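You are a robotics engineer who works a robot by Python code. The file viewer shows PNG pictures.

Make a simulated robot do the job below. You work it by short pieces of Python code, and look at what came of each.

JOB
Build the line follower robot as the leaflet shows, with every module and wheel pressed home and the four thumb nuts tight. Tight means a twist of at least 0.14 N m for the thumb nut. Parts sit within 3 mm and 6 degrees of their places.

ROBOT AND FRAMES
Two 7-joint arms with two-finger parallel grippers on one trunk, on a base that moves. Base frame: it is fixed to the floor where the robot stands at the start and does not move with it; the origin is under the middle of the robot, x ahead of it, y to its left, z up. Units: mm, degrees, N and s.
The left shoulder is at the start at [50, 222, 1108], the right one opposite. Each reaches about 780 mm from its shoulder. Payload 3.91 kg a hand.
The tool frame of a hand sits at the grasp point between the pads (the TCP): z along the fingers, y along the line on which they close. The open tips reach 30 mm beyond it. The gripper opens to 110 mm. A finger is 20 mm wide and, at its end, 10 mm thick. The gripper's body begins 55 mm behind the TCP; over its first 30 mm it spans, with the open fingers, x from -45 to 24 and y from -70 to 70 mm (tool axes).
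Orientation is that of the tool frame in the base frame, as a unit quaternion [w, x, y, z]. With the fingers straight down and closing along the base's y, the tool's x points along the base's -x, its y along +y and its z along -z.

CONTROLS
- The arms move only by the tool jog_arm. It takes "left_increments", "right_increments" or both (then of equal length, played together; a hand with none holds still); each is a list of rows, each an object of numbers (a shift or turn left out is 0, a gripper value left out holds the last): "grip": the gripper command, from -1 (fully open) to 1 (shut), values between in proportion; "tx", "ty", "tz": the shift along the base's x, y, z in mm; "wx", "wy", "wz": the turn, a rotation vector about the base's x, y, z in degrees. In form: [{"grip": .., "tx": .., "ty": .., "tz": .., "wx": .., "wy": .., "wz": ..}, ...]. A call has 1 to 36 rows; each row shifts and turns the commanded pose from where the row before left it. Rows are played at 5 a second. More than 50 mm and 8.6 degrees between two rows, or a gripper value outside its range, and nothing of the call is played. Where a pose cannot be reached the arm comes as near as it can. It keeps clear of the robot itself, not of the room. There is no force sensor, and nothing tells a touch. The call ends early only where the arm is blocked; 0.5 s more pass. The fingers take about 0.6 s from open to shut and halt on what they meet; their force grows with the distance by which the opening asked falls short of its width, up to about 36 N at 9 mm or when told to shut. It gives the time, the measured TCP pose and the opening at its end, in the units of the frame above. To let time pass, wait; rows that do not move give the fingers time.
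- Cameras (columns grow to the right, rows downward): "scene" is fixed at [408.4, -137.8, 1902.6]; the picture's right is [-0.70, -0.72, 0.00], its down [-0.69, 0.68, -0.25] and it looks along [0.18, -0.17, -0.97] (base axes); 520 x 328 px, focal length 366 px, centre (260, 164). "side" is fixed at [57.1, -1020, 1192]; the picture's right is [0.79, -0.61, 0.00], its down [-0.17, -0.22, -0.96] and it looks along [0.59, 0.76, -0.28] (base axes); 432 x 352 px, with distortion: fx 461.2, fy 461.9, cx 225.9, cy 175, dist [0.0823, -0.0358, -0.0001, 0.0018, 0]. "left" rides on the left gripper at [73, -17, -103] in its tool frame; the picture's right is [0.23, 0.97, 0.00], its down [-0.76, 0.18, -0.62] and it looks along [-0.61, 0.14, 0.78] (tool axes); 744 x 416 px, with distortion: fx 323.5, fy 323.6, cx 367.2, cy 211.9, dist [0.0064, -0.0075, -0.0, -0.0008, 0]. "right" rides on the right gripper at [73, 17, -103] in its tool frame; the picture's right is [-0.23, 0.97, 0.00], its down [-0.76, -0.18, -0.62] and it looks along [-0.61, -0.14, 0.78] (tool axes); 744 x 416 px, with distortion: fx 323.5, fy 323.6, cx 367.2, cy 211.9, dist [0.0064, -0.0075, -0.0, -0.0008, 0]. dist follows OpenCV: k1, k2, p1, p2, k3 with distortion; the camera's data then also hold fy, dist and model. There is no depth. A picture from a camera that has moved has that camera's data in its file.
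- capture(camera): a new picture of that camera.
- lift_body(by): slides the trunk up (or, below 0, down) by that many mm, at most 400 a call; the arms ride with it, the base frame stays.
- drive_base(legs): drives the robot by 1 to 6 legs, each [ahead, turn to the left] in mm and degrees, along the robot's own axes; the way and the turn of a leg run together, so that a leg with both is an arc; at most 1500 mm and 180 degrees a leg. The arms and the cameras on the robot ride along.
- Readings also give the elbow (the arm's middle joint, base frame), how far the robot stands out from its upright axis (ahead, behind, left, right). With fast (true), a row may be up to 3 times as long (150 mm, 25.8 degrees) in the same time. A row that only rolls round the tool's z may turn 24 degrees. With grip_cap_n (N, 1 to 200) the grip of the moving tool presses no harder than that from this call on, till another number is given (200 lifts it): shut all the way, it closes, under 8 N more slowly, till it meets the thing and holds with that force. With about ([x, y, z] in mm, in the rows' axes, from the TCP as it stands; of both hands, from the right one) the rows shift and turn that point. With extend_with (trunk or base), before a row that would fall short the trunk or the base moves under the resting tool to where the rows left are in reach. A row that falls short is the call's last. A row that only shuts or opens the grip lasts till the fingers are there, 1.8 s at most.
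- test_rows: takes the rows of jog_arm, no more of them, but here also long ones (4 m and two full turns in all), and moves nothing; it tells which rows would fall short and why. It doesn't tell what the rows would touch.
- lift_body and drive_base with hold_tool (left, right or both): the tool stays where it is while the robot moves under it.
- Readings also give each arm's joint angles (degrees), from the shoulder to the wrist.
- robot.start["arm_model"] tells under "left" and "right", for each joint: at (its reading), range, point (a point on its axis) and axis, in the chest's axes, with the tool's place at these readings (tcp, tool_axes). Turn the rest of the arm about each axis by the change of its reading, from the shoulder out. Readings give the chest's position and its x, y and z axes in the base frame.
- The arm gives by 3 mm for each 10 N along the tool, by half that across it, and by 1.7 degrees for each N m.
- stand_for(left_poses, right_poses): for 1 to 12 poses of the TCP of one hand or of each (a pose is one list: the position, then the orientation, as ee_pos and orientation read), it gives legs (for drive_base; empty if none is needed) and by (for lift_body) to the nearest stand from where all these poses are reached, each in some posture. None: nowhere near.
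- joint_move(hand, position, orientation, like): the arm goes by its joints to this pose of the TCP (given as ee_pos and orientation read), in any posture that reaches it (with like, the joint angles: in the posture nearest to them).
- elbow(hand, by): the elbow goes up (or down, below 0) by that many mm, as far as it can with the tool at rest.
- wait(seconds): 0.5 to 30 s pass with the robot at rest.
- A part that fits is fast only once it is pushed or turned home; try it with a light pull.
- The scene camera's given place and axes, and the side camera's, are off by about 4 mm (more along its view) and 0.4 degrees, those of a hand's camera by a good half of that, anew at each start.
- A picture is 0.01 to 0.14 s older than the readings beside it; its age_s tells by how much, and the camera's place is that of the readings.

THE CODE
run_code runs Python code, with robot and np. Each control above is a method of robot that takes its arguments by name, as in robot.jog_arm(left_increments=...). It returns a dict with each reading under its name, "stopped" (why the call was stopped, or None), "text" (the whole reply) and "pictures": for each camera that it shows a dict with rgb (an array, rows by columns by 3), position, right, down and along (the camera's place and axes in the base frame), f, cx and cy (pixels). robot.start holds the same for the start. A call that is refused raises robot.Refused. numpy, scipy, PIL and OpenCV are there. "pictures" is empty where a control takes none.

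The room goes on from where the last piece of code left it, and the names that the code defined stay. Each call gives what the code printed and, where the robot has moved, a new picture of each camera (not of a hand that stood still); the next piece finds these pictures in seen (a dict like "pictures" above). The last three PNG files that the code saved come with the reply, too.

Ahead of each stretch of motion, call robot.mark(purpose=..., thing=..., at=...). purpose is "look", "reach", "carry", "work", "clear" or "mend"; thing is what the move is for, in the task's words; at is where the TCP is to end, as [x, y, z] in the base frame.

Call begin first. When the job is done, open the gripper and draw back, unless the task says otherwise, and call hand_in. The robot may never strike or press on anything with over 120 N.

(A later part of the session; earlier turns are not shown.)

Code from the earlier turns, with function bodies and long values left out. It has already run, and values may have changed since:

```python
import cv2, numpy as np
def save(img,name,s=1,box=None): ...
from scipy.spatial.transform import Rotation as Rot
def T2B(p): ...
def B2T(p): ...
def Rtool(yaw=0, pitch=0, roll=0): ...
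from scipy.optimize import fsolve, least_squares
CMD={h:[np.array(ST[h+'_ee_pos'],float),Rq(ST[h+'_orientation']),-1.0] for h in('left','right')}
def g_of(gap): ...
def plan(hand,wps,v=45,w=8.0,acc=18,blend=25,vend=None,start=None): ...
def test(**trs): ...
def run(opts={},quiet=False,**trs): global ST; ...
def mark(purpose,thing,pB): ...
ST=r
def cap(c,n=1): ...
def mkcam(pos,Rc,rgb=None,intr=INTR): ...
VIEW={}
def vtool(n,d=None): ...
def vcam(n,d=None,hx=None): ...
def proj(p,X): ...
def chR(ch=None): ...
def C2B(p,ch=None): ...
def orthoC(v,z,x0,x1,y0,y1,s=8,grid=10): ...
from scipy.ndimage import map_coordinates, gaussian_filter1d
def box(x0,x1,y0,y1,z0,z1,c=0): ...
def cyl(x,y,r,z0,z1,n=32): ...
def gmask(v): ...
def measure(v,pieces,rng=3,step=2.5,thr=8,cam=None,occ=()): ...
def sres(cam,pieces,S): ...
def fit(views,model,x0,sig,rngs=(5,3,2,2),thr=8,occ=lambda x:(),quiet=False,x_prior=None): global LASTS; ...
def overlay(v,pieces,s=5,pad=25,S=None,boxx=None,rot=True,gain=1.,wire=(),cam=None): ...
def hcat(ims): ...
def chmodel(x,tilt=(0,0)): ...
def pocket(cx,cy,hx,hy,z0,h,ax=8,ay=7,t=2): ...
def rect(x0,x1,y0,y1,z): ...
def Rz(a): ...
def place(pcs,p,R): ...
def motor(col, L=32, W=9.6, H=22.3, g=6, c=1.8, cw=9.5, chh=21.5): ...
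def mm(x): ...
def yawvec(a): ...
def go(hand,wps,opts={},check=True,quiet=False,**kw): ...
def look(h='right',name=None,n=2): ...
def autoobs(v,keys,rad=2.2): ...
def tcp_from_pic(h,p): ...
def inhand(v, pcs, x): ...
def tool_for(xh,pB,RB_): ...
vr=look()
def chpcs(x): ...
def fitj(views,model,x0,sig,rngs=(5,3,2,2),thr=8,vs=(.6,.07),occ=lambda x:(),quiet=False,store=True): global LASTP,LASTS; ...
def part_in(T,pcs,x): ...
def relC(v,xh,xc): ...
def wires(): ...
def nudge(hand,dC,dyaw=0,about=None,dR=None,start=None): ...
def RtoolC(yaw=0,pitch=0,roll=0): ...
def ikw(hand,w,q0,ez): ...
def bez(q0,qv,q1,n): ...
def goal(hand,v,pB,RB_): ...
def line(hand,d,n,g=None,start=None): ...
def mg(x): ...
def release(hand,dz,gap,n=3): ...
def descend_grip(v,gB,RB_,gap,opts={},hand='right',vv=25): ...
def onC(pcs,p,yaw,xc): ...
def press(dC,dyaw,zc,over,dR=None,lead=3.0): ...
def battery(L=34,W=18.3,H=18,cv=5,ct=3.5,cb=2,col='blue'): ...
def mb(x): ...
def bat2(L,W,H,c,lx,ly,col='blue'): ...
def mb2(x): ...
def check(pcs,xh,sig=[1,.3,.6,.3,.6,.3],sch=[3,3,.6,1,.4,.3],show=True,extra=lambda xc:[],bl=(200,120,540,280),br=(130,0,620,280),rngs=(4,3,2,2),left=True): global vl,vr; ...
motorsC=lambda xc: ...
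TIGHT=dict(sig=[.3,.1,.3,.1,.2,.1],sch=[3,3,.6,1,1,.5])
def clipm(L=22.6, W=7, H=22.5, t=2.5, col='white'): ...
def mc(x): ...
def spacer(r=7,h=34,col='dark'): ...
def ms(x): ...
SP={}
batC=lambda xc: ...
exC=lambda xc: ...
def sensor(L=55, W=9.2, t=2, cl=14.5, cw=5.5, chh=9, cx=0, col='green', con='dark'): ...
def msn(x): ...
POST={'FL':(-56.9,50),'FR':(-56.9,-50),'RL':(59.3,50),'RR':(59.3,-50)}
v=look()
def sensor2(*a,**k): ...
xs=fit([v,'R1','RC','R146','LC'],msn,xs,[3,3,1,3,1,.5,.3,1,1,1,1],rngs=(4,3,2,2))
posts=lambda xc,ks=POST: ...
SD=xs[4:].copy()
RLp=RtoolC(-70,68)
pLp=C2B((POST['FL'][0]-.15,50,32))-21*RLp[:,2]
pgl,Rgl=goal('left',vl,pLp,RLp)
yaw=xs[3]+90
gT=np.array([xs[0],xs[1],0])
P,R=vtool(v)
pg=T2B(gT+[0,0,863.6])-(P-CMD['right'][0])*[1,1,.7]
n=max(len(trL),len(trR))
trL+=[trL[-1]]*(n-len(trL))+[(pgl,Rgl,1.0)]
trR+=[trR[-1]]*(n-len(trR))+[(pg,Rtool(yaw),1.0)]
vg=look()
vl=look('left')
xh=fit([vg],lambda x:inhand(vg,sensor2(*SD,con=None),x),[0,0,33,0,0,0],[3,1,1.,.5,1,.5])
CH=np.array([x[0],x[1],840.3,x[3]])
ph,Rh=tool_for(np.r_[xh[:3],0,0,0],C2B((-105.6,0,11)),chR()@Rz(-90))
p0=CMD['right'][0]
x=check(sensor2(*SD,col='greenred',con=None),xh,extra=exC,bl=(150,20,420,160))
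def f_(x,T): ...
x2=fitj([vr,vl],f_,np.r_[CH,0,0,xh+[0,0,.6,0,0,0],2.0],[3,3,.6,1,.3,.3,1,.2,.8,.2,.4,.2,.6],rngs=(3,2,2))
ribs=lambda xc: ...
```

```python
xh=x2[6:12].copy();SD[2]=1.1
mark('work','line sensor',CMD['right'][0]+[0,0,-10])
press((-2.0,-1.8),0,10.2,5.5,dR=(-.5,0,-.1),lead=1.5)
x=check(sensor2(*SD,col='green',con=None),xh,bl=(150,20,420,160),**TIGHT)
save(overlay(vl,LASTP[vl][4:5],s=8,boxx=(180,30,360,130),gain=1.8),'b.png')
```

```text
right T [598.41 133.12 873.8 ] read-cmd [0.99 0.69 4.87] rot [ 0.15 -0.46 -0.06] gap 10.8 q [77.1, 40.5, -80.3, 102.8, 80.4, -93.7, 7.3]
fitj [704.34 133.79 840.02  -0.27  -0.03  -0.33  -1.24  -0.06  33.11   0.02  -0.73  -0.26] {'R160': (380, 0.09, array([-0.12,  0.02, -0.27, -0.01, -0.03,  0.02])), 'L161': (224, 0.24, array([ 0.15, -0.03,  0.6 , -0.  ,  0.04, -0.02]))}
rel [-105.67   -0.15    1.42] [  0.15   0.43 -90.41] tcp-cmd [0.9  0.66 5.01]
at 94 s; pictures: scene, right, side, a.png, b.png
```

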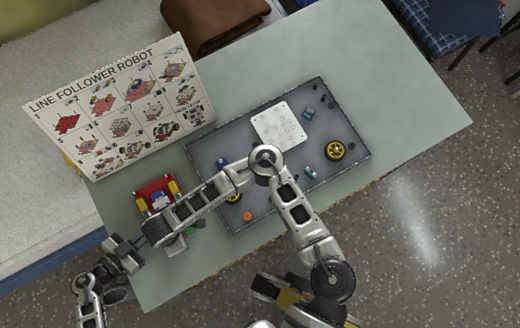

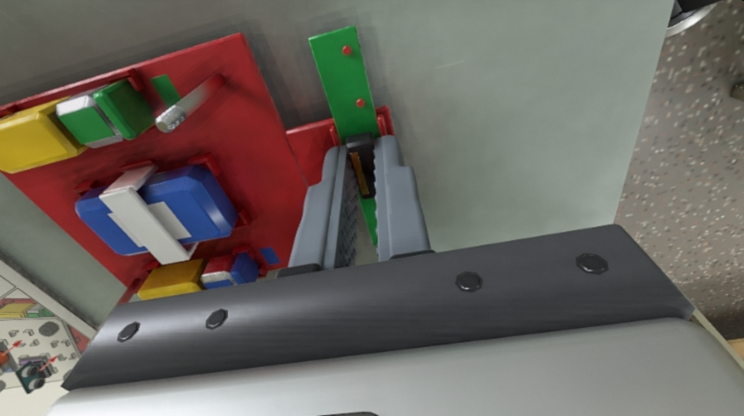

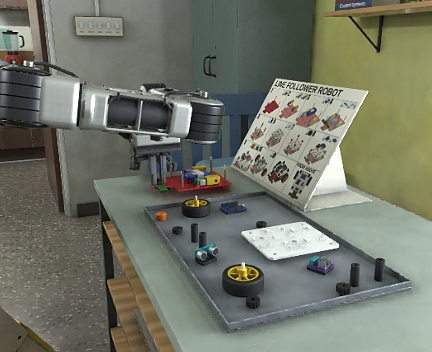

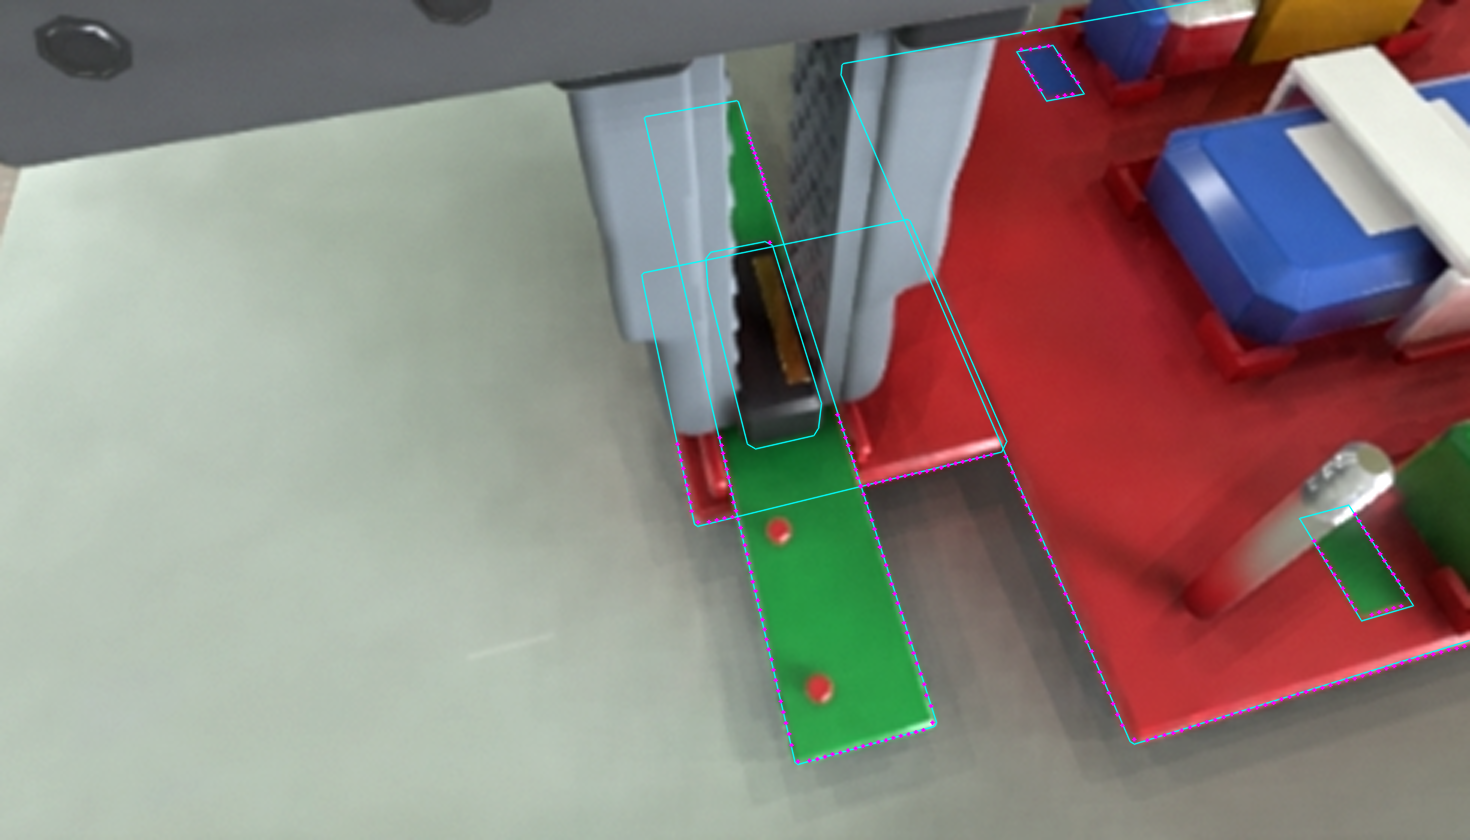

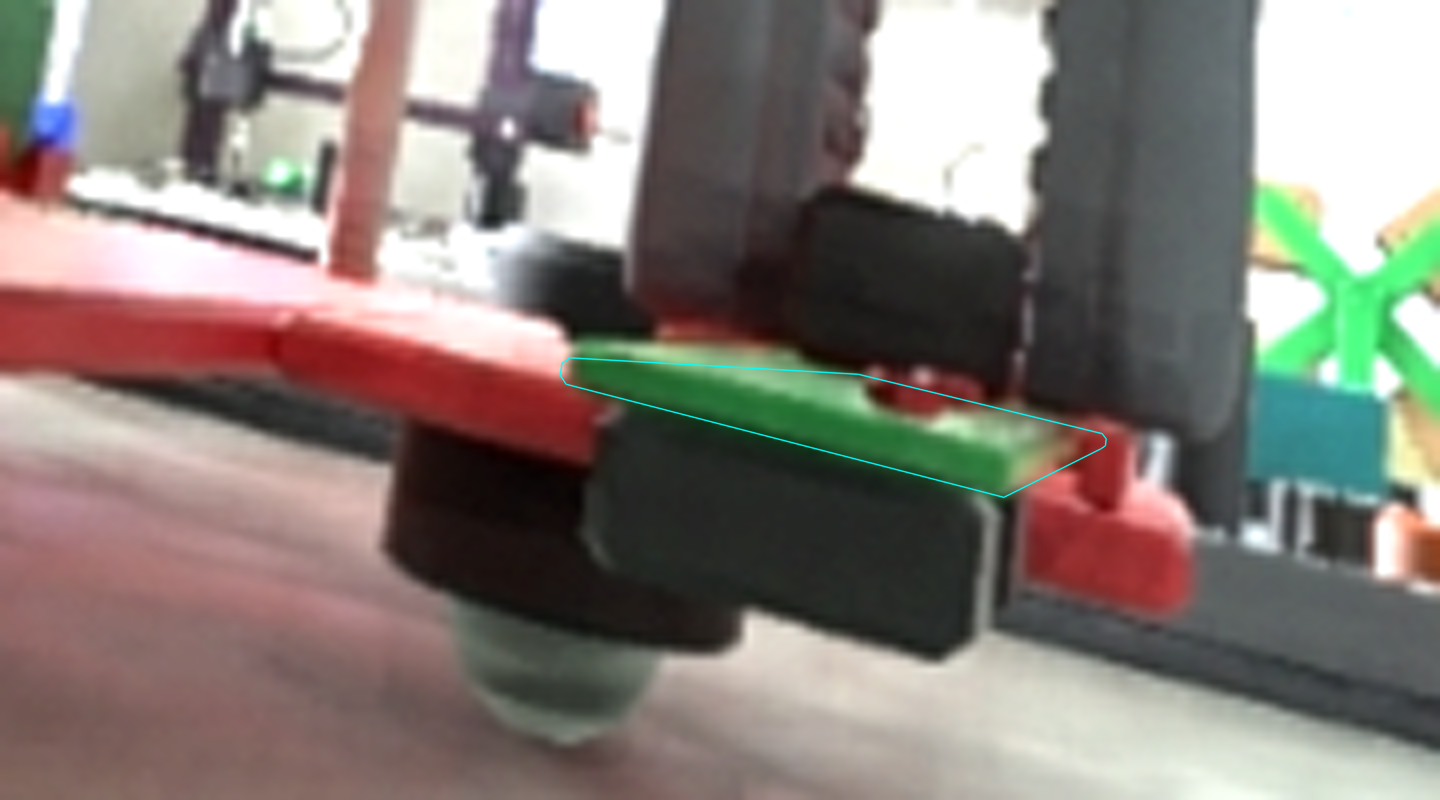

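```python
xh=x[6:].copy();va=vl
run(right=line('right',(0,0,-2.5),2))
x=check(sensor2(*SD,col='green',con=None),xh,show=False,**TIGHT);vb=vl
run(right=line('right',(0,0,10.2),3))
x=check(sensor2(*SD,col='green',con=None),xh,show=False,**TIGHT)
save(np.vstack([np.clip(np.rot90(VIEW[k]['rgb'][35:105,190:340],2)*1.6,0,255).astype(np.uint8) for k in(va,vb,vl)]),'a.png',7)
```

```text
right T [598.31 133.09 873.6 ] read-cmd [0.89 0.67 7.17] rot [ 0.17 -0.62 -0.06] gap 10.8 q [77.0, 40.5, -80.3, 102.8, 80.3, -93.7, 7.3]
fitj [704.2  133.62 840.49  -0.3    0.02  -0.56  -1.24  -0.05  33.08   0.02  -0.77  -0.27] {'R162': (378, 0.15, array([-0.28, -0.11, -0.25,  0.04,  0.01,  0.02])), 'L163': (217, 0.23, array([ 0.31,  0.1 ,  0.06, -0.03,  0.  , -0.02]))}
rel [-105.7    -0.15    1.2 ] [ -0.03   0.49 -90.37] tcp-cmd [0.72 0.53 7.31]
right T [598.58 133.27 874.1 ] read-cmd [ 1.16  0.84 -2.53] rot [-0.05 -0.16 -0.06] gap 10.9 q [77.1, 40.5, -80.1, 102.8, 80.7, -94.0, 7.3]
fitj [704.36 133.7  840.15  -0.27  -0.13  -0.14  -1.23  -0.06  33.09   0.02  -0.67  -0.25] {'R164': (383, 0.08, array([-0.06,  0.11,  0.03, -0.01, -0.  ,  0.02])), 'L165': (217, 0.22, array([ 0.08, -0.12,  0.12,  0.01,  0.  , -0.02]))}
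rel [-105.69   -0.16    1.54] [  0.09   0.27 -90.39] tcp-cmd [ 1.06  0.69 -2.1 ]
at 96 s; pictures: scene, side, a.png
```

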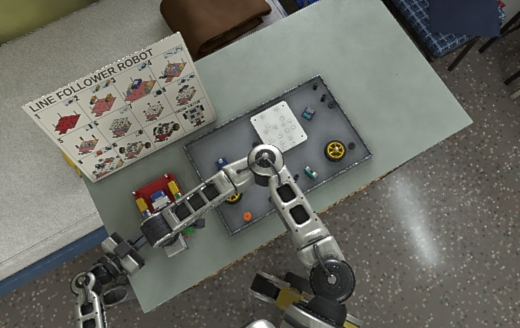

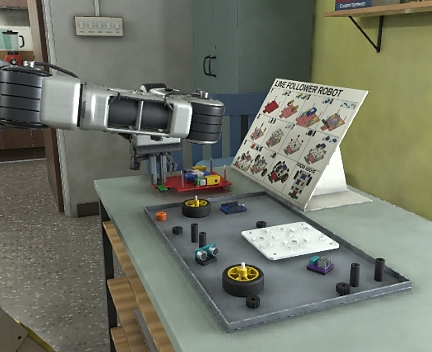

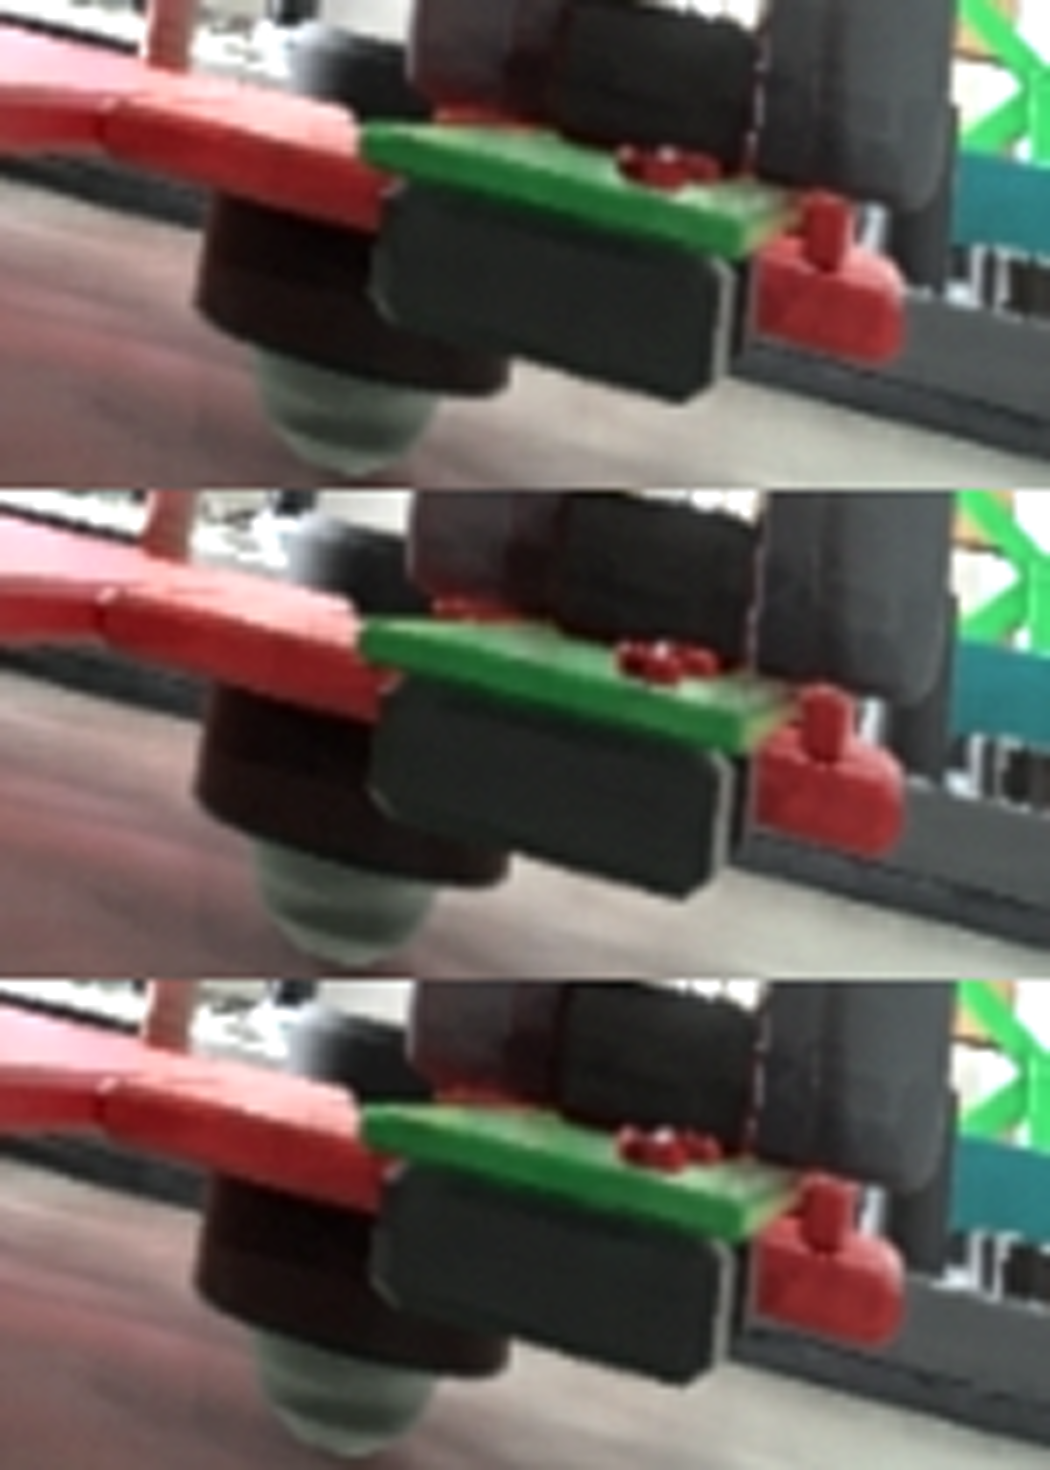

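```python
CH=np.array([704.4,133.8,840.25,-0.3])
def to_hover(rel_dz,rel_gap,up,vias,xy,yaw,z,gap,thing,zg,left=None,drop=30,w=8.4):
    p0=CMD['right'][0];hov=T2B((xy[0],xy[1],z))
    tr=release('right',rel_dz,rel_gap,2)
    tr+=plan('right',[(p0+[0,0,up],None,None)]+vias+[(hov+[0,0,drop],Rtool(yaw),g_of(gap)),(hov,Rtool(yaw))],start=tr[-1],blend=24,w=w)
    kw=dict(right=tr)
    if left is not None: kw['left']=left
    t=test(**kw)['text'];print(t,len(tr));assert 'every row' in t
    mark('reach',thing,T2B((xy[0],xy[1],zg)))
    run(**kw);return look()
def spm(r=6.7,h=34.5,rh=2.8,col='dark'): return [(cyl(0,0,r,0,h,24),col),(cyl(0,0,rh,h,h,16),'dark')]
def ms2(x): return place(spm(*x[3:]),T2B(x[:3]),np.eye(3))
v=to_hover(-2,20,55,[],SP['sp1'][:2],90,905,30,'spacer',878,drop=25)
xsp=fit([v,'R100','R101'],ms2,[*SP['sp1'][:2],823.3,6.7,34.5,2.8],[3,3,.7,.5,1.5,.5],thr=4)
save(hcat([overlay(k,ms2(xsp),s=7,pad=15,S=LASTS[k],gain=2) for k in(v,'R100','R101')]),'a.png')
```

```text
every row is in reach 14
right T [ 579.38 -197.84  904.9 ] read-cmd [-0.05  0.39 -0.1 ] rot [0.16 0.02 0.16] gap 29.9 q [75.3, 112.3, -81.3, 133.2, 90.8, -82.4, -33.6]
fit [ 579.19 -199.06  825.58    6.61   34.84    2.8 ] {'R166': (41, 0.48), 'R100': (27, 0.24), 'R101': (45, 0.28)}
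at 99 s; pictures: scene, right, side, a.png
```

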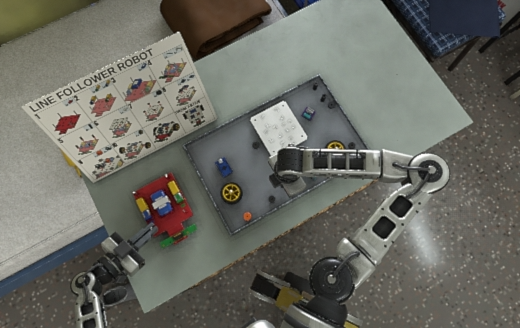

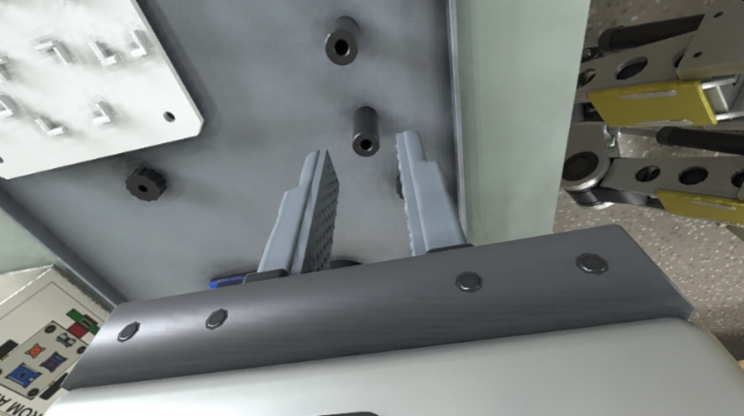

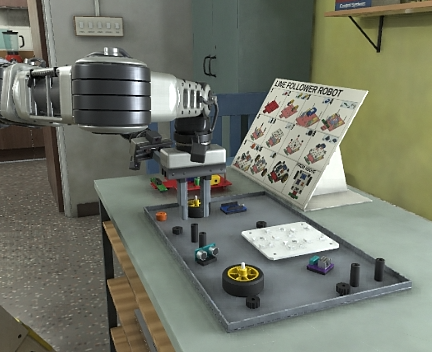

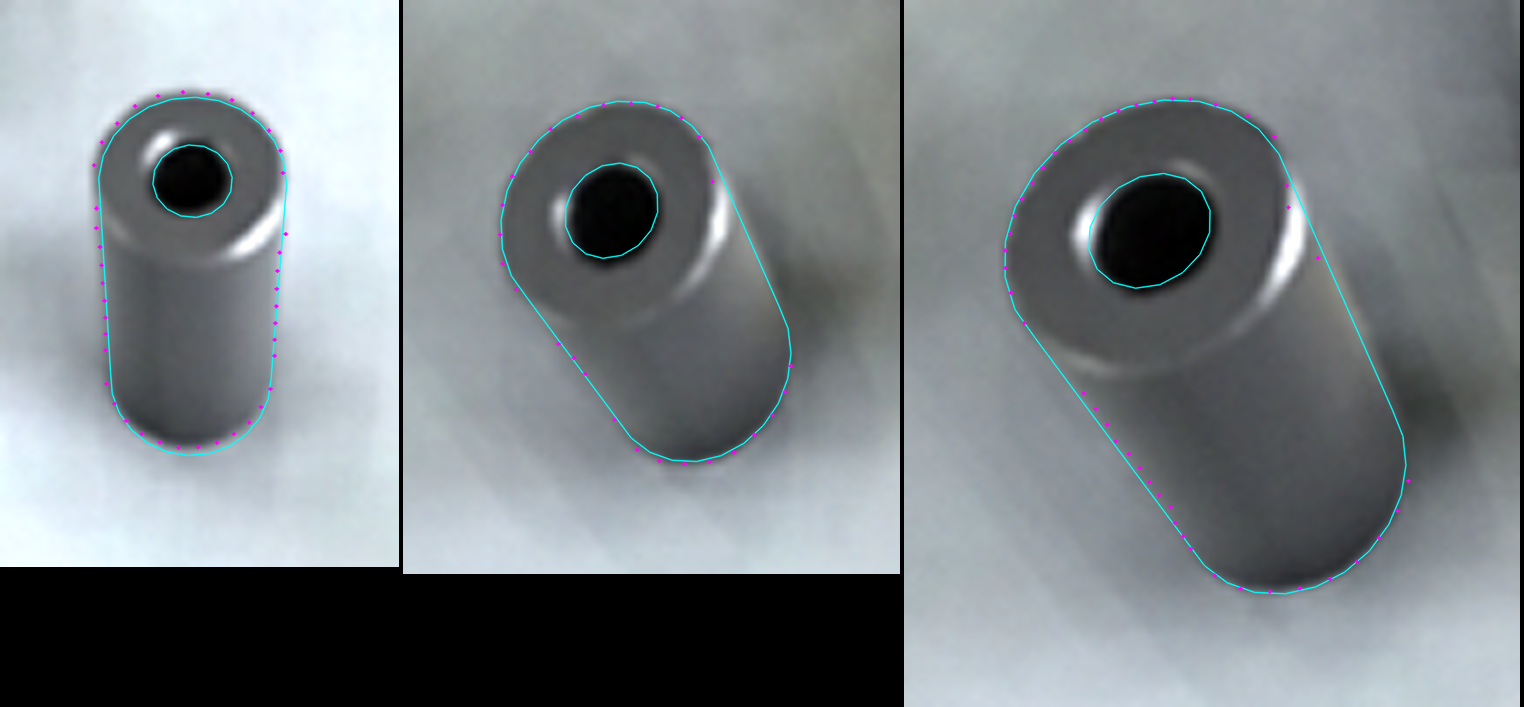

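```python
ZF=823.3
def spm(r=6.65,h=34.6,rh=2.8,col='dark',hole='darkr'): return [(cyl(0,0,r,0,h,24),col),(cyl(0,0,rh,h,h,16),hole)]
def ms3(x): return place(spm(),T2B((x[0],x[1],ZF)),np.eye(3))
def pick_spacer(v,xy0,yaw):
    xy=fit([v],ms3,xy0,[3,3],thr=4)
    descend_grip(v,T2B((xy[0],xy[1],ZF+54.5)),Rtool(yaw),26,vv=18)
    assert 11<ST['right_finger_gap']<15
    vg=look();z=vtool(vg)[0][2]-ZF
    xh=fit([vg],lambda x:inhand(vg,spm(),x),[0,0,z,0,0,0],[2,.3,.5,.1,.2,.01],thr=4)
    save(overlay(vg,inhand(vg,spm(),xh),s=7,pad=25,S=LASTS[vg],gain=2),'c.png');return xh
def carry_spacer(xh,k,yaw,vias,zt=960):
    Rh=RtoolC(yaw);ph=C2B((*POST[k],50))-Rh@xh[:3];p0=CMD['right'][0]
    mark('carry','spacer',ph-[0,0,50])
    go('right',[(np.r_[p0[:2],p0[2]+55],None)]+vias+[(ph+[0,0,24],Rh),(ph,Rh)],blend=16,vend=10)
xh=pick_spacer(v,SP['sp1'][:2],90)
carry_spacer(xh,'FR',90,[(T2B((625,0,965)),None)])
senC=lambda xc:onC(sensor(*SD,col='green',con=None),(-105.7,-.15,1.4),0,xc)
exC=lambda xc:motorsC(xc)+batC(xc)+senC(xc)
x=check(spm(),xh,extra=exC,sig=[.5,.1,.4,.1,.2,.01],bl=(200,60,420,230),br=(100,0,520,280))
```

```text
fit [ 579.38 -197.51] {'R166': (56, 0.29)}
right T [ 580.9  -197.75  878.  ] read-cmd [ 1.45  0.81 -0.73] rot [0.07 0.09 0.16] gap 13.0 q [72.7, 111.1, -85.3, 132.6, 86.8, -77.2, -32.9]
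fit [ 0.62  0.07 53.75  0.07  0.08 -0.  ] {'R167': (30, 0.26)}
right T [648.61  85.19 945.8 ] read-cmd [1.3  0.47 1.8 ] rot [-0.11  0.23 -0.11] gap 13.0 q [80.7, 48.5, -71.8, 100.5, 86.0, -102.2, -3.8]
fitj [704.36 133.58 840.4   -0.58  -0.11  -0.01   0.9    0.19  53.33   0.13  -0.02   0.  ] {'R168': (509, 0.23, array([ 0.13,  0.38, -0.65,  0.08, -0.07, -0.03])), 'L169': (361, 0.35, array([-0.12, -0.37,  0.45, -0.08,  0.08,  0.03]))}
rel [-55.   -49.23  50.28] [ -0.04   0.1  -89.82] tcp-cmd [1.9  1.2  0.09]
at 103 s; pictures: scene, right, side, c.png, a.png, b.png
```

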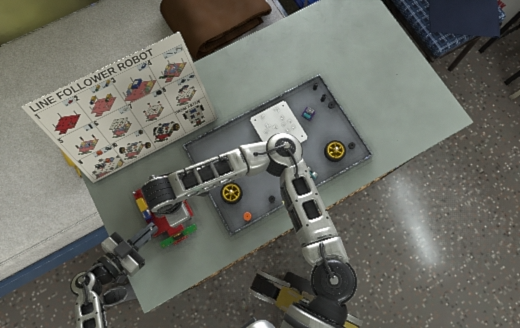

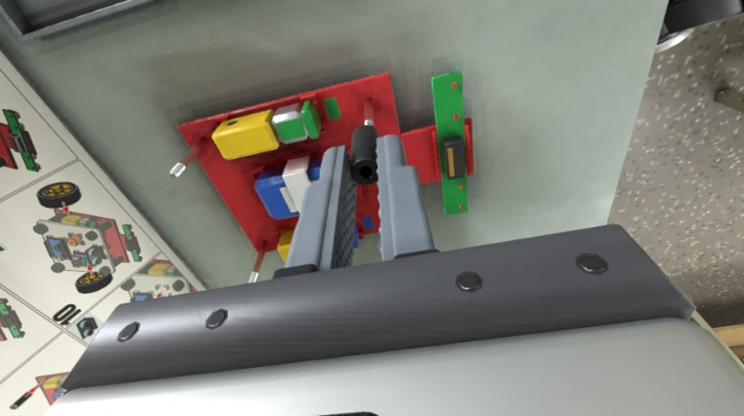

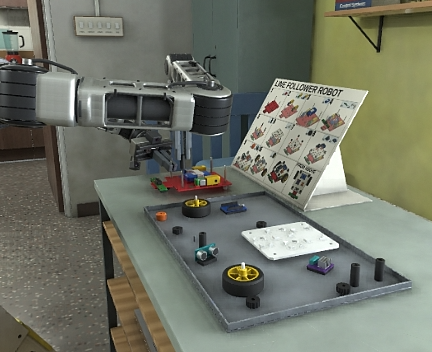

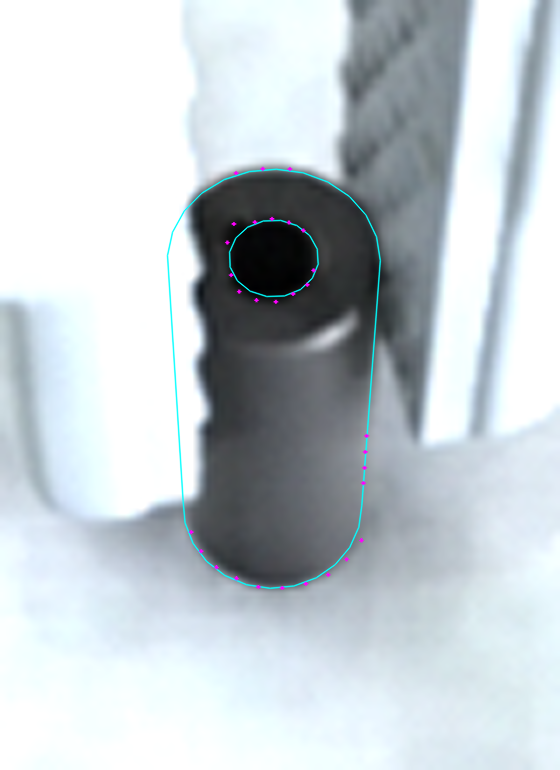

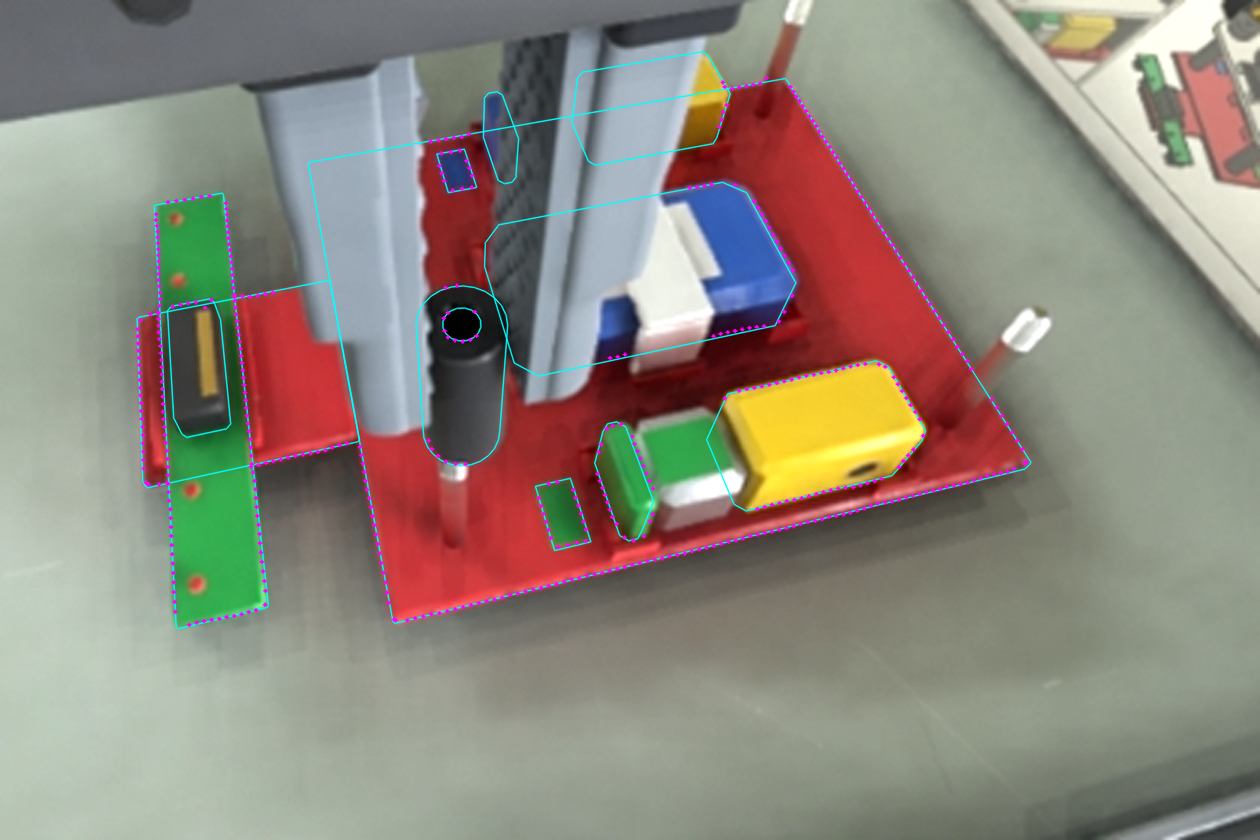

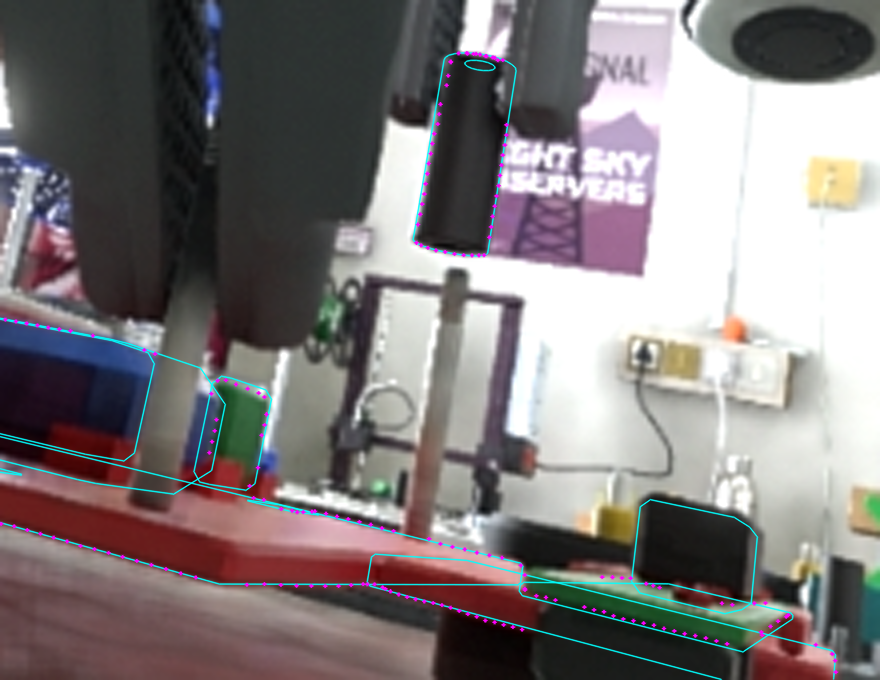

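```python
xcur=x.copy();vr0,vl0=vr,vl
def cam_in_C(v,xc):
    c=vcam(v);Rc=chR(xc[:4])@Rot.from_rotvec([xc[4],xc[5],0],degrees=True).as_matrix()
    return mkcam((c['position']-T2B(xc[:3]))@Rc,np.array([c['right'],c['down'],c['along']])@Rc,c['rgb'])
def post_off(c,xy,z0,z1,r,mask,rng=3):
    im=c['rgb'].astype(float);zs=np.linspace(z0,z1,14);P=proj(c,[(xy[0],xy[1],z) for z in zs]);d=P[-1]-P[0]
    if np.linalg.norm(d)<4: return None
    n=np.array([d[1],-d[0]])/np.linalg.norm(d);offs=np.arange(-rng,rng+.01,.1);sc_=np.zeros(len(offs))
    ax=np.array([0,0,1.]);t=np.cross(ax,np.r_[xy,0]-c['position']);t/=np.linalg.norm(t)
    for z,p in zip(zs,P):
        if not(12<p[0]<732 and 12<p[1]<404) or mask[int(p[1])-8:int(p[1])+9,int(p[0])-8:int(p[0])+9].any(): return None
        rp=abs((proj(c,np.r_[xy,z]+t*r)-p)@n);s=np.arange(-rp-rng-3,rp+rng+3,.1);q=p+s[:,None]*n
        g=np.sqrt(sum(gaussian_filter1d(map_coordinates(im[...,k],[q[:,1],q[:,0]],order=1),6,order=1)**2 for k in range(3)))
        a,b=np.interp(offs-rp,s,g),np.interp(offs+rp,s,g);sc_+=np.sqrt(a)+np.sqrt(b)
    o=offs[sc_.argmax()];zm=(z0+z1)/2
    return (zm,proj(c,np.r_[xy,zm])+o*n,n) if abs(o)<rng-.2 else None
CV={}
for v in['RC','LC','R102','R122','R124','R132','R134','R146','R150','R158','R160','R168','L155','L157','L169','L109']:
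    xc=fitj([v],lambda x,T:chpcs(x)+(motorsC(x) if v[1]!='C' and int(v[1:])>125 else []),np.r_[CH,0,0],[3,3,.6,1,.3,.3],rngs=(3,2,2),quiet=True,store=True);CV[v]=cam_in_C(v,xc)
PO={}
for k in POST:
    ob=[]
    for v,c in CV.items():
        m=gmask(v)
        for z0,z1,r in((4,18,2.0),(22,34,2.0),(38,45,2.15)):
            o=post_off(c,np.array(POST[k]),z0,z1,r,m)
            if o: ob.append((v,c)+o)
    def res(xy): return np.array([(proj(c,np.r_[xy,z])-uv)@n*((np.r_[xy,z]-c['position'])@c['along'])/323.5 for v,c,z,uv,n in ob])
    o=least_squares(res,POST[k],loss='cauchy',f_scale=.2);PO[k]=o.x;print(k,o.x,len(ob),np.median(abs(o.fun)).round(2),[(a[0],a[2],round(e,1)) for a,e in zip(ob,o.fun) if abs(e)>.45])
```

```text
FL [-57.21  50.19] 9 0.97 [('RC', 41.5, np.float64(1.1)), ('LC', 11.0, np.float64(-0.7)), ('LC', 28.0, np.float64(-1.0)), ('L155', 11.0, np.float64(1.0)), ('L155', 28.0, np.float64(1.0)), ('L155', 41.5, np.float64(1.1))]
FR [-56.76 -50.56] 27 0.3 [('RC', 11.0, np.float64(-0.7)), ('RC', 41.5, np.float64(-1.1)), ('LC', 28.0, np.float64(-0.8)), ('LC', 41.5, np.float64(0.5)), ('R146', 28.0, np.float64(-1.0)), ('R160', 41.5, np.float64(-1.0)), ('R168', 11.0, np.float64(0.5)), ('L157', 11.0, np.float64(0.5)), ('L157', 28.0, np.float64(0.5)), ('L169', 11.0, np.float64(0.5))]
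RL [58.89 50.56] 19 0.24 [('R102', 41.5, np.float64(-1.1)), ('R122', 11.0, np.float64(-0.8)), ('R124', 41.5, np.float64(-0.5)), ('R132', 41.5, np.float64(0.7)), ('R134', 41.5, np.float64(1.0)), ('L109', 11.0, np.float64(-1.4))]
RR [ 59.36 -49.89] 15 0.34 [('LC', 11.0, np.float64(1.0)), ('LC', 28.0, np.float64(0.7)), ('R122', 28.0, np.float64(-1.0)), ('R122', 41.5, np.float64(-0.8)), ('R168', 11.0, np.float64(0.5)), ('R168', 28.0, np.float64(-0.9)), ('L155', 11.0, np.float64(-1.4))]
at 103 s; pictures: none, as the robot has not moved
```

```python
POST={'FL':(-57.0,50.2),'FR':(-57.0,-50.2),'RL':(59.1,50.2),'RR':(59.1,-50.2)}
def post_rel(k,x,zoom=True,r=16):
    """offset to add to the held part so that it is over post k: model estimate blended with direct sideways readings"""
    rel,_=relC(vr,x[6:],x[:6]);A=[np.eye(2)/.45];b=[(np.array(POST[k]))/.45];ims=[]
    for v in(vr,vl):
        c=cam_in_C(v,x[:6]);t=np.cross([0,0,1.],np.r_[POST[k],0]-c['position']);t/=np.linalg.norm(t)
        for z0,z1,rr in((20,33,2.0),(37,44,2.1)) if v==vl else ((8,22,2.0),(22,33,2.0)):
            m=gmask(v)*0;o=post_off(c,np.array(POST[k]),z0,z1,rr,m)
            if o:
                z,uv,n=o;d=(uv-proj(c,np.r_[POST[k],z]))@n/((proj(c,np.r_[POST[k],z]+t)-proj(c,np.r_[POST[k],z]))@n)
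                print('  ',v,z,'side dir',t[:2],'post off',round(d,2));A.append(t[None,:2]/.35);b.append([(t[:2]@POST[k]+d)/.35])
        u,w=proj(c,np.r_[POST[k],42]).round().astype(int);bx=(max(u-r,0),max(w-2*r,0),u+r,w+2*r)
        ims.append(overlay(v,LASTP[v][-2:]+onC([(cyl(*POST[k],2.05,0,46),None)],(0,0,0),0,x[:6]),s=14,boxx=bx,gain=1.5))
    if zoom: save(hcat(ims),'b.png')
    p=np.linalg.lstsq(np.vstack(A),np.concatenate(b),rcond=None)[0];print('post',p,'part',rel,'move',p-rel[:2]);return p-rel[:2],rel
x=check(spm(),xh,extra=exC,sig=[.5,.1,.4,.1,.2,.01],show=False)
d,rel=post_rel('FR',x)
```

```text
fitj [704.33 133.6  840.4   -0.58  -0.11  -0.01   0.85   0.18  53.35   0.13  -0.01   0.  ] {'R170': (511, 0.22, array([ 0.12,  0.41, -0.65,  0.08, -0.07, -0.03])), 'L171': (364, 0.35, array([-0.11, -0.4 ,  0.45, -0.08,  0.07,  0.03]))}
rel [-54.98 -49.19  50.25] [ -0.05   0.1  -89.82] tcp-cmd [1.88 1.23 0.09]
   R170 15.0 side dir [-0.98  0.21] post off -0.78
   R170 27.5 side dir [-0.98  0.21] post off -0.46
   L171 26.5 side dir [0.96 0.27] post off -0.2
   L171 40.5 side dir [0.96 0.27] post off 0.07
post [-56.74 -50.59] part [-54.98 -49.19  50.25] move [-1.76 -1.4 ]
at 103 s; pictures: b.png
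```

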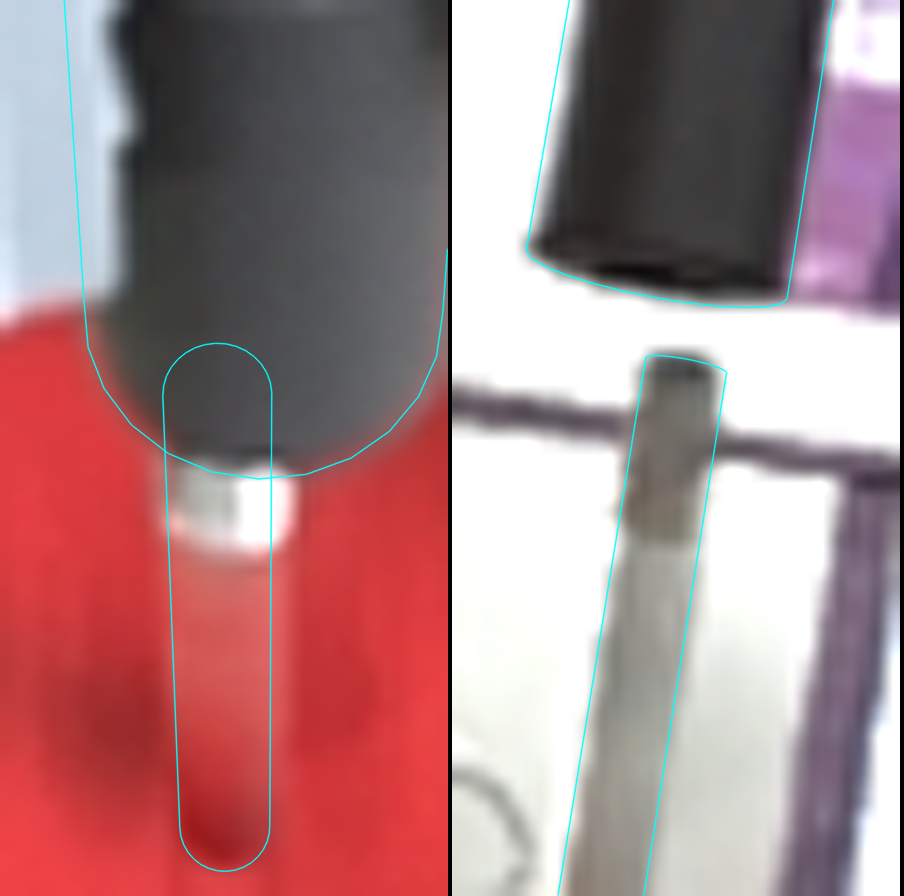

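```python
def load(hand='right'):
    p,_=cap(hand);return ((np.array(ST[hand+'_ee_pos'])+tcp_from_pic(hand,p))/2-CMD[hand][0])
def thread_spacer(d,rel):
    z0=load()[2];p,R,g=CMD['right'];p1,R1_=nudge('right',(d[0],d[1],-1))
    tr=[(p1,R,g),(p1+[0,0,-1.2],R,g)];tr+=line('right',(0,0,-(rel[2]-46-2.2)-4),3,start=tr[-1])
    run(right=tr);dz=load()[2]-z0;print('load',dz)
    if dz>2.0: return False
    run(right=plan('right',[(CMD['right'][0]+[0,0,-42.3],None)],v=14,acc=8,vend=4));print('load',load()[2]-z0);return True
ok=thread_spacer((-1.65,-1.25),rel)
x=check(spm(),x[6:],extra=exC,sig=[.5,.1,.4,.1,.2,.01],bl=(200,60,420,230),br=(100,0,520,280))
```

```text
right T [647.64  83.39 934.9 ] read-cmd [ 1.98 -0.09 -0.85] rot [-0.11  0.23  0.05] gap 13.0 q [79.6, 49.0, -72.1, 101.4, 85.3, -101.2, -3.5]
load -1.408364099862979
right T [647.71  83.92 894.9 ] read-cmd [2.05 0.44 1.45] rot [-0.11  0.23  0.05] gap 13.0 q [76.8, 49.6, -75.9, 101.4, 82.5, -95.6, -4.0]
load 0.8891428239149946
fitj [704.42 133.65 840.38  -0.49   0.08   0.02   0.73   0.27  53.51   0.17  -0.01   0.  ] {'R172': (470, 0.24, array([-0.04,  0.44, -0.88,  0.02, -0.03, -0.04])), 'L173': (358, 0.33, array([ 0.04, -0.43,  0.65, -0.04,  0.03,  0.04]))}
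rel [-57.02 -50.61   0.36] [ -0.01  -0.17 -89.85] tcp-cmd [1.78 0.87 0.76]
at 106 s; pictures: scene, right, side, a.png, b.png
```

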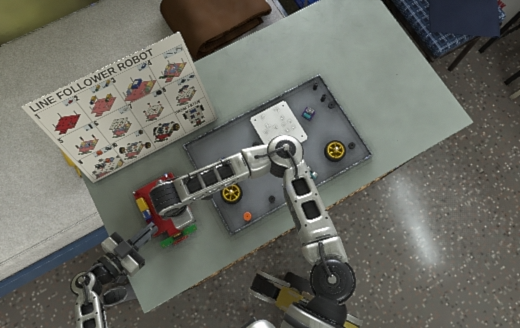

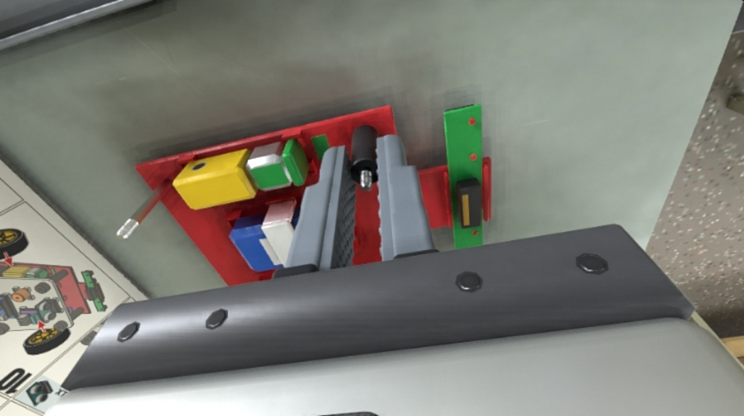

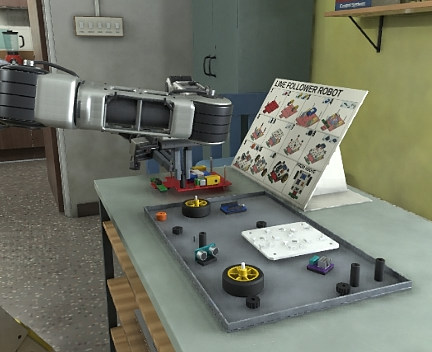

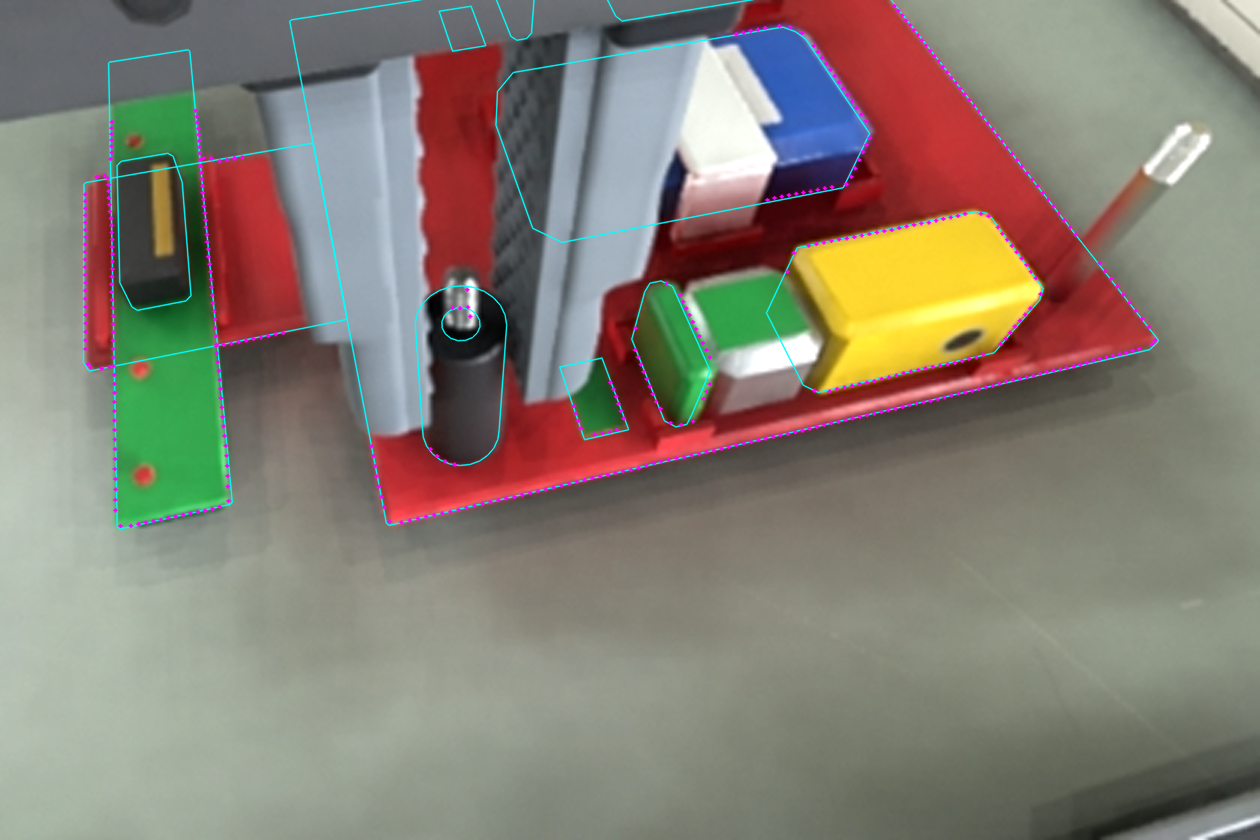

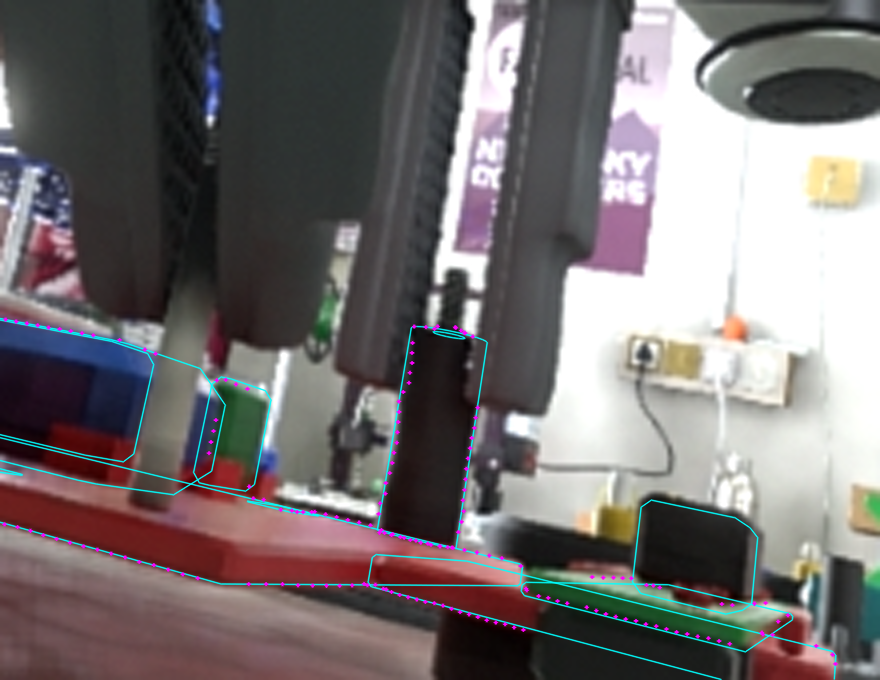

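```python
CH=np.array([704.4,133.65,840.3,-0.5])
v=to_hover(0,24,50,[],SP['sp2'][:2],90,903,28,'spacer',878,drop=32)
xh=pick_spacer(v,SP['sp2'][:2],90)
carry_spacer(xh,'RR',180,[(T2B((700,-30,965)),Rtool(150))])
x=check(spm(),xh,extra=exC,sig=[.5,.1,.4,.1,.2,.01],bl=(200,60,420,230),br=(100,0,520,280))
d,rel=post_rel('RR',x)
```

```text
every row is in reach 13
right T [ 580.23 -242.49  901.5 ] read-cmd [ 1.29  0.89 -1.5 ] rot [-0.02  0.16  0.16] gap 28.2 q [74.5, 119.6, -83.0, 130.3, 91.7, -80.2, -44.0]
fit [ 579.67 -243.8 ] {'R174': (56, 0.28)}
right T [ 579.25 -243.88  877.1 ] read-cmd [ 1.3   0.86 -1.46] rot [-0.02  0.16  0.32] gap 12.8 q [73.2, 119.1, -86.9, 130.0, 88.8, -76.0, -43.8]
fit [-0.37  0.5  53.89 -0.07  0.   -0.  ] {'R175': (33, 0.23)}
right T [766.18  84.71 944.6 ] read-cmd [2.75 1.28 0.41] rot [-0.21 -0.14  0.14] gap 12.8 q [82.6, 41.3, -71.8, 69.8, 79.8, -100.6, -117.7]
fitj [705.28 134.2  840.54  -0.28  -0.06  -0.07  -0.98   0.58  54.43  -0.07  -0.01  -0.  ] {'R176': (224, 0.11, array([-0.23, -0.09, -0.08,  0.03, -0.02, -0.05])), 'L177': (306, 0.26, array([ 0.19,  0.08, -0.16, -0.03,  0.03,  0.06]))}
rel [ 59.31 -50.33  49.31] [-0.23 -0.13 -0.18] tcp-cmd [1.64 0.99 0.22]
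   R176 15.0 side dir [-0.23 -0.97] post off 0.49
   R176 27.5 side dir [-0.23 -0.97] post off 0.23
   L177 26.5 side dir [0.78 0.62] post off -0.6
   L177 40.5 side dir [0.78 0.62] post off -0.95
post [ 58.6  -50.49] part [ 59.31 -50.33  49.31] move [-0.71 -0.16]
at 115 s; pictures: scene, right, side, c.png, a.png, b.png
```

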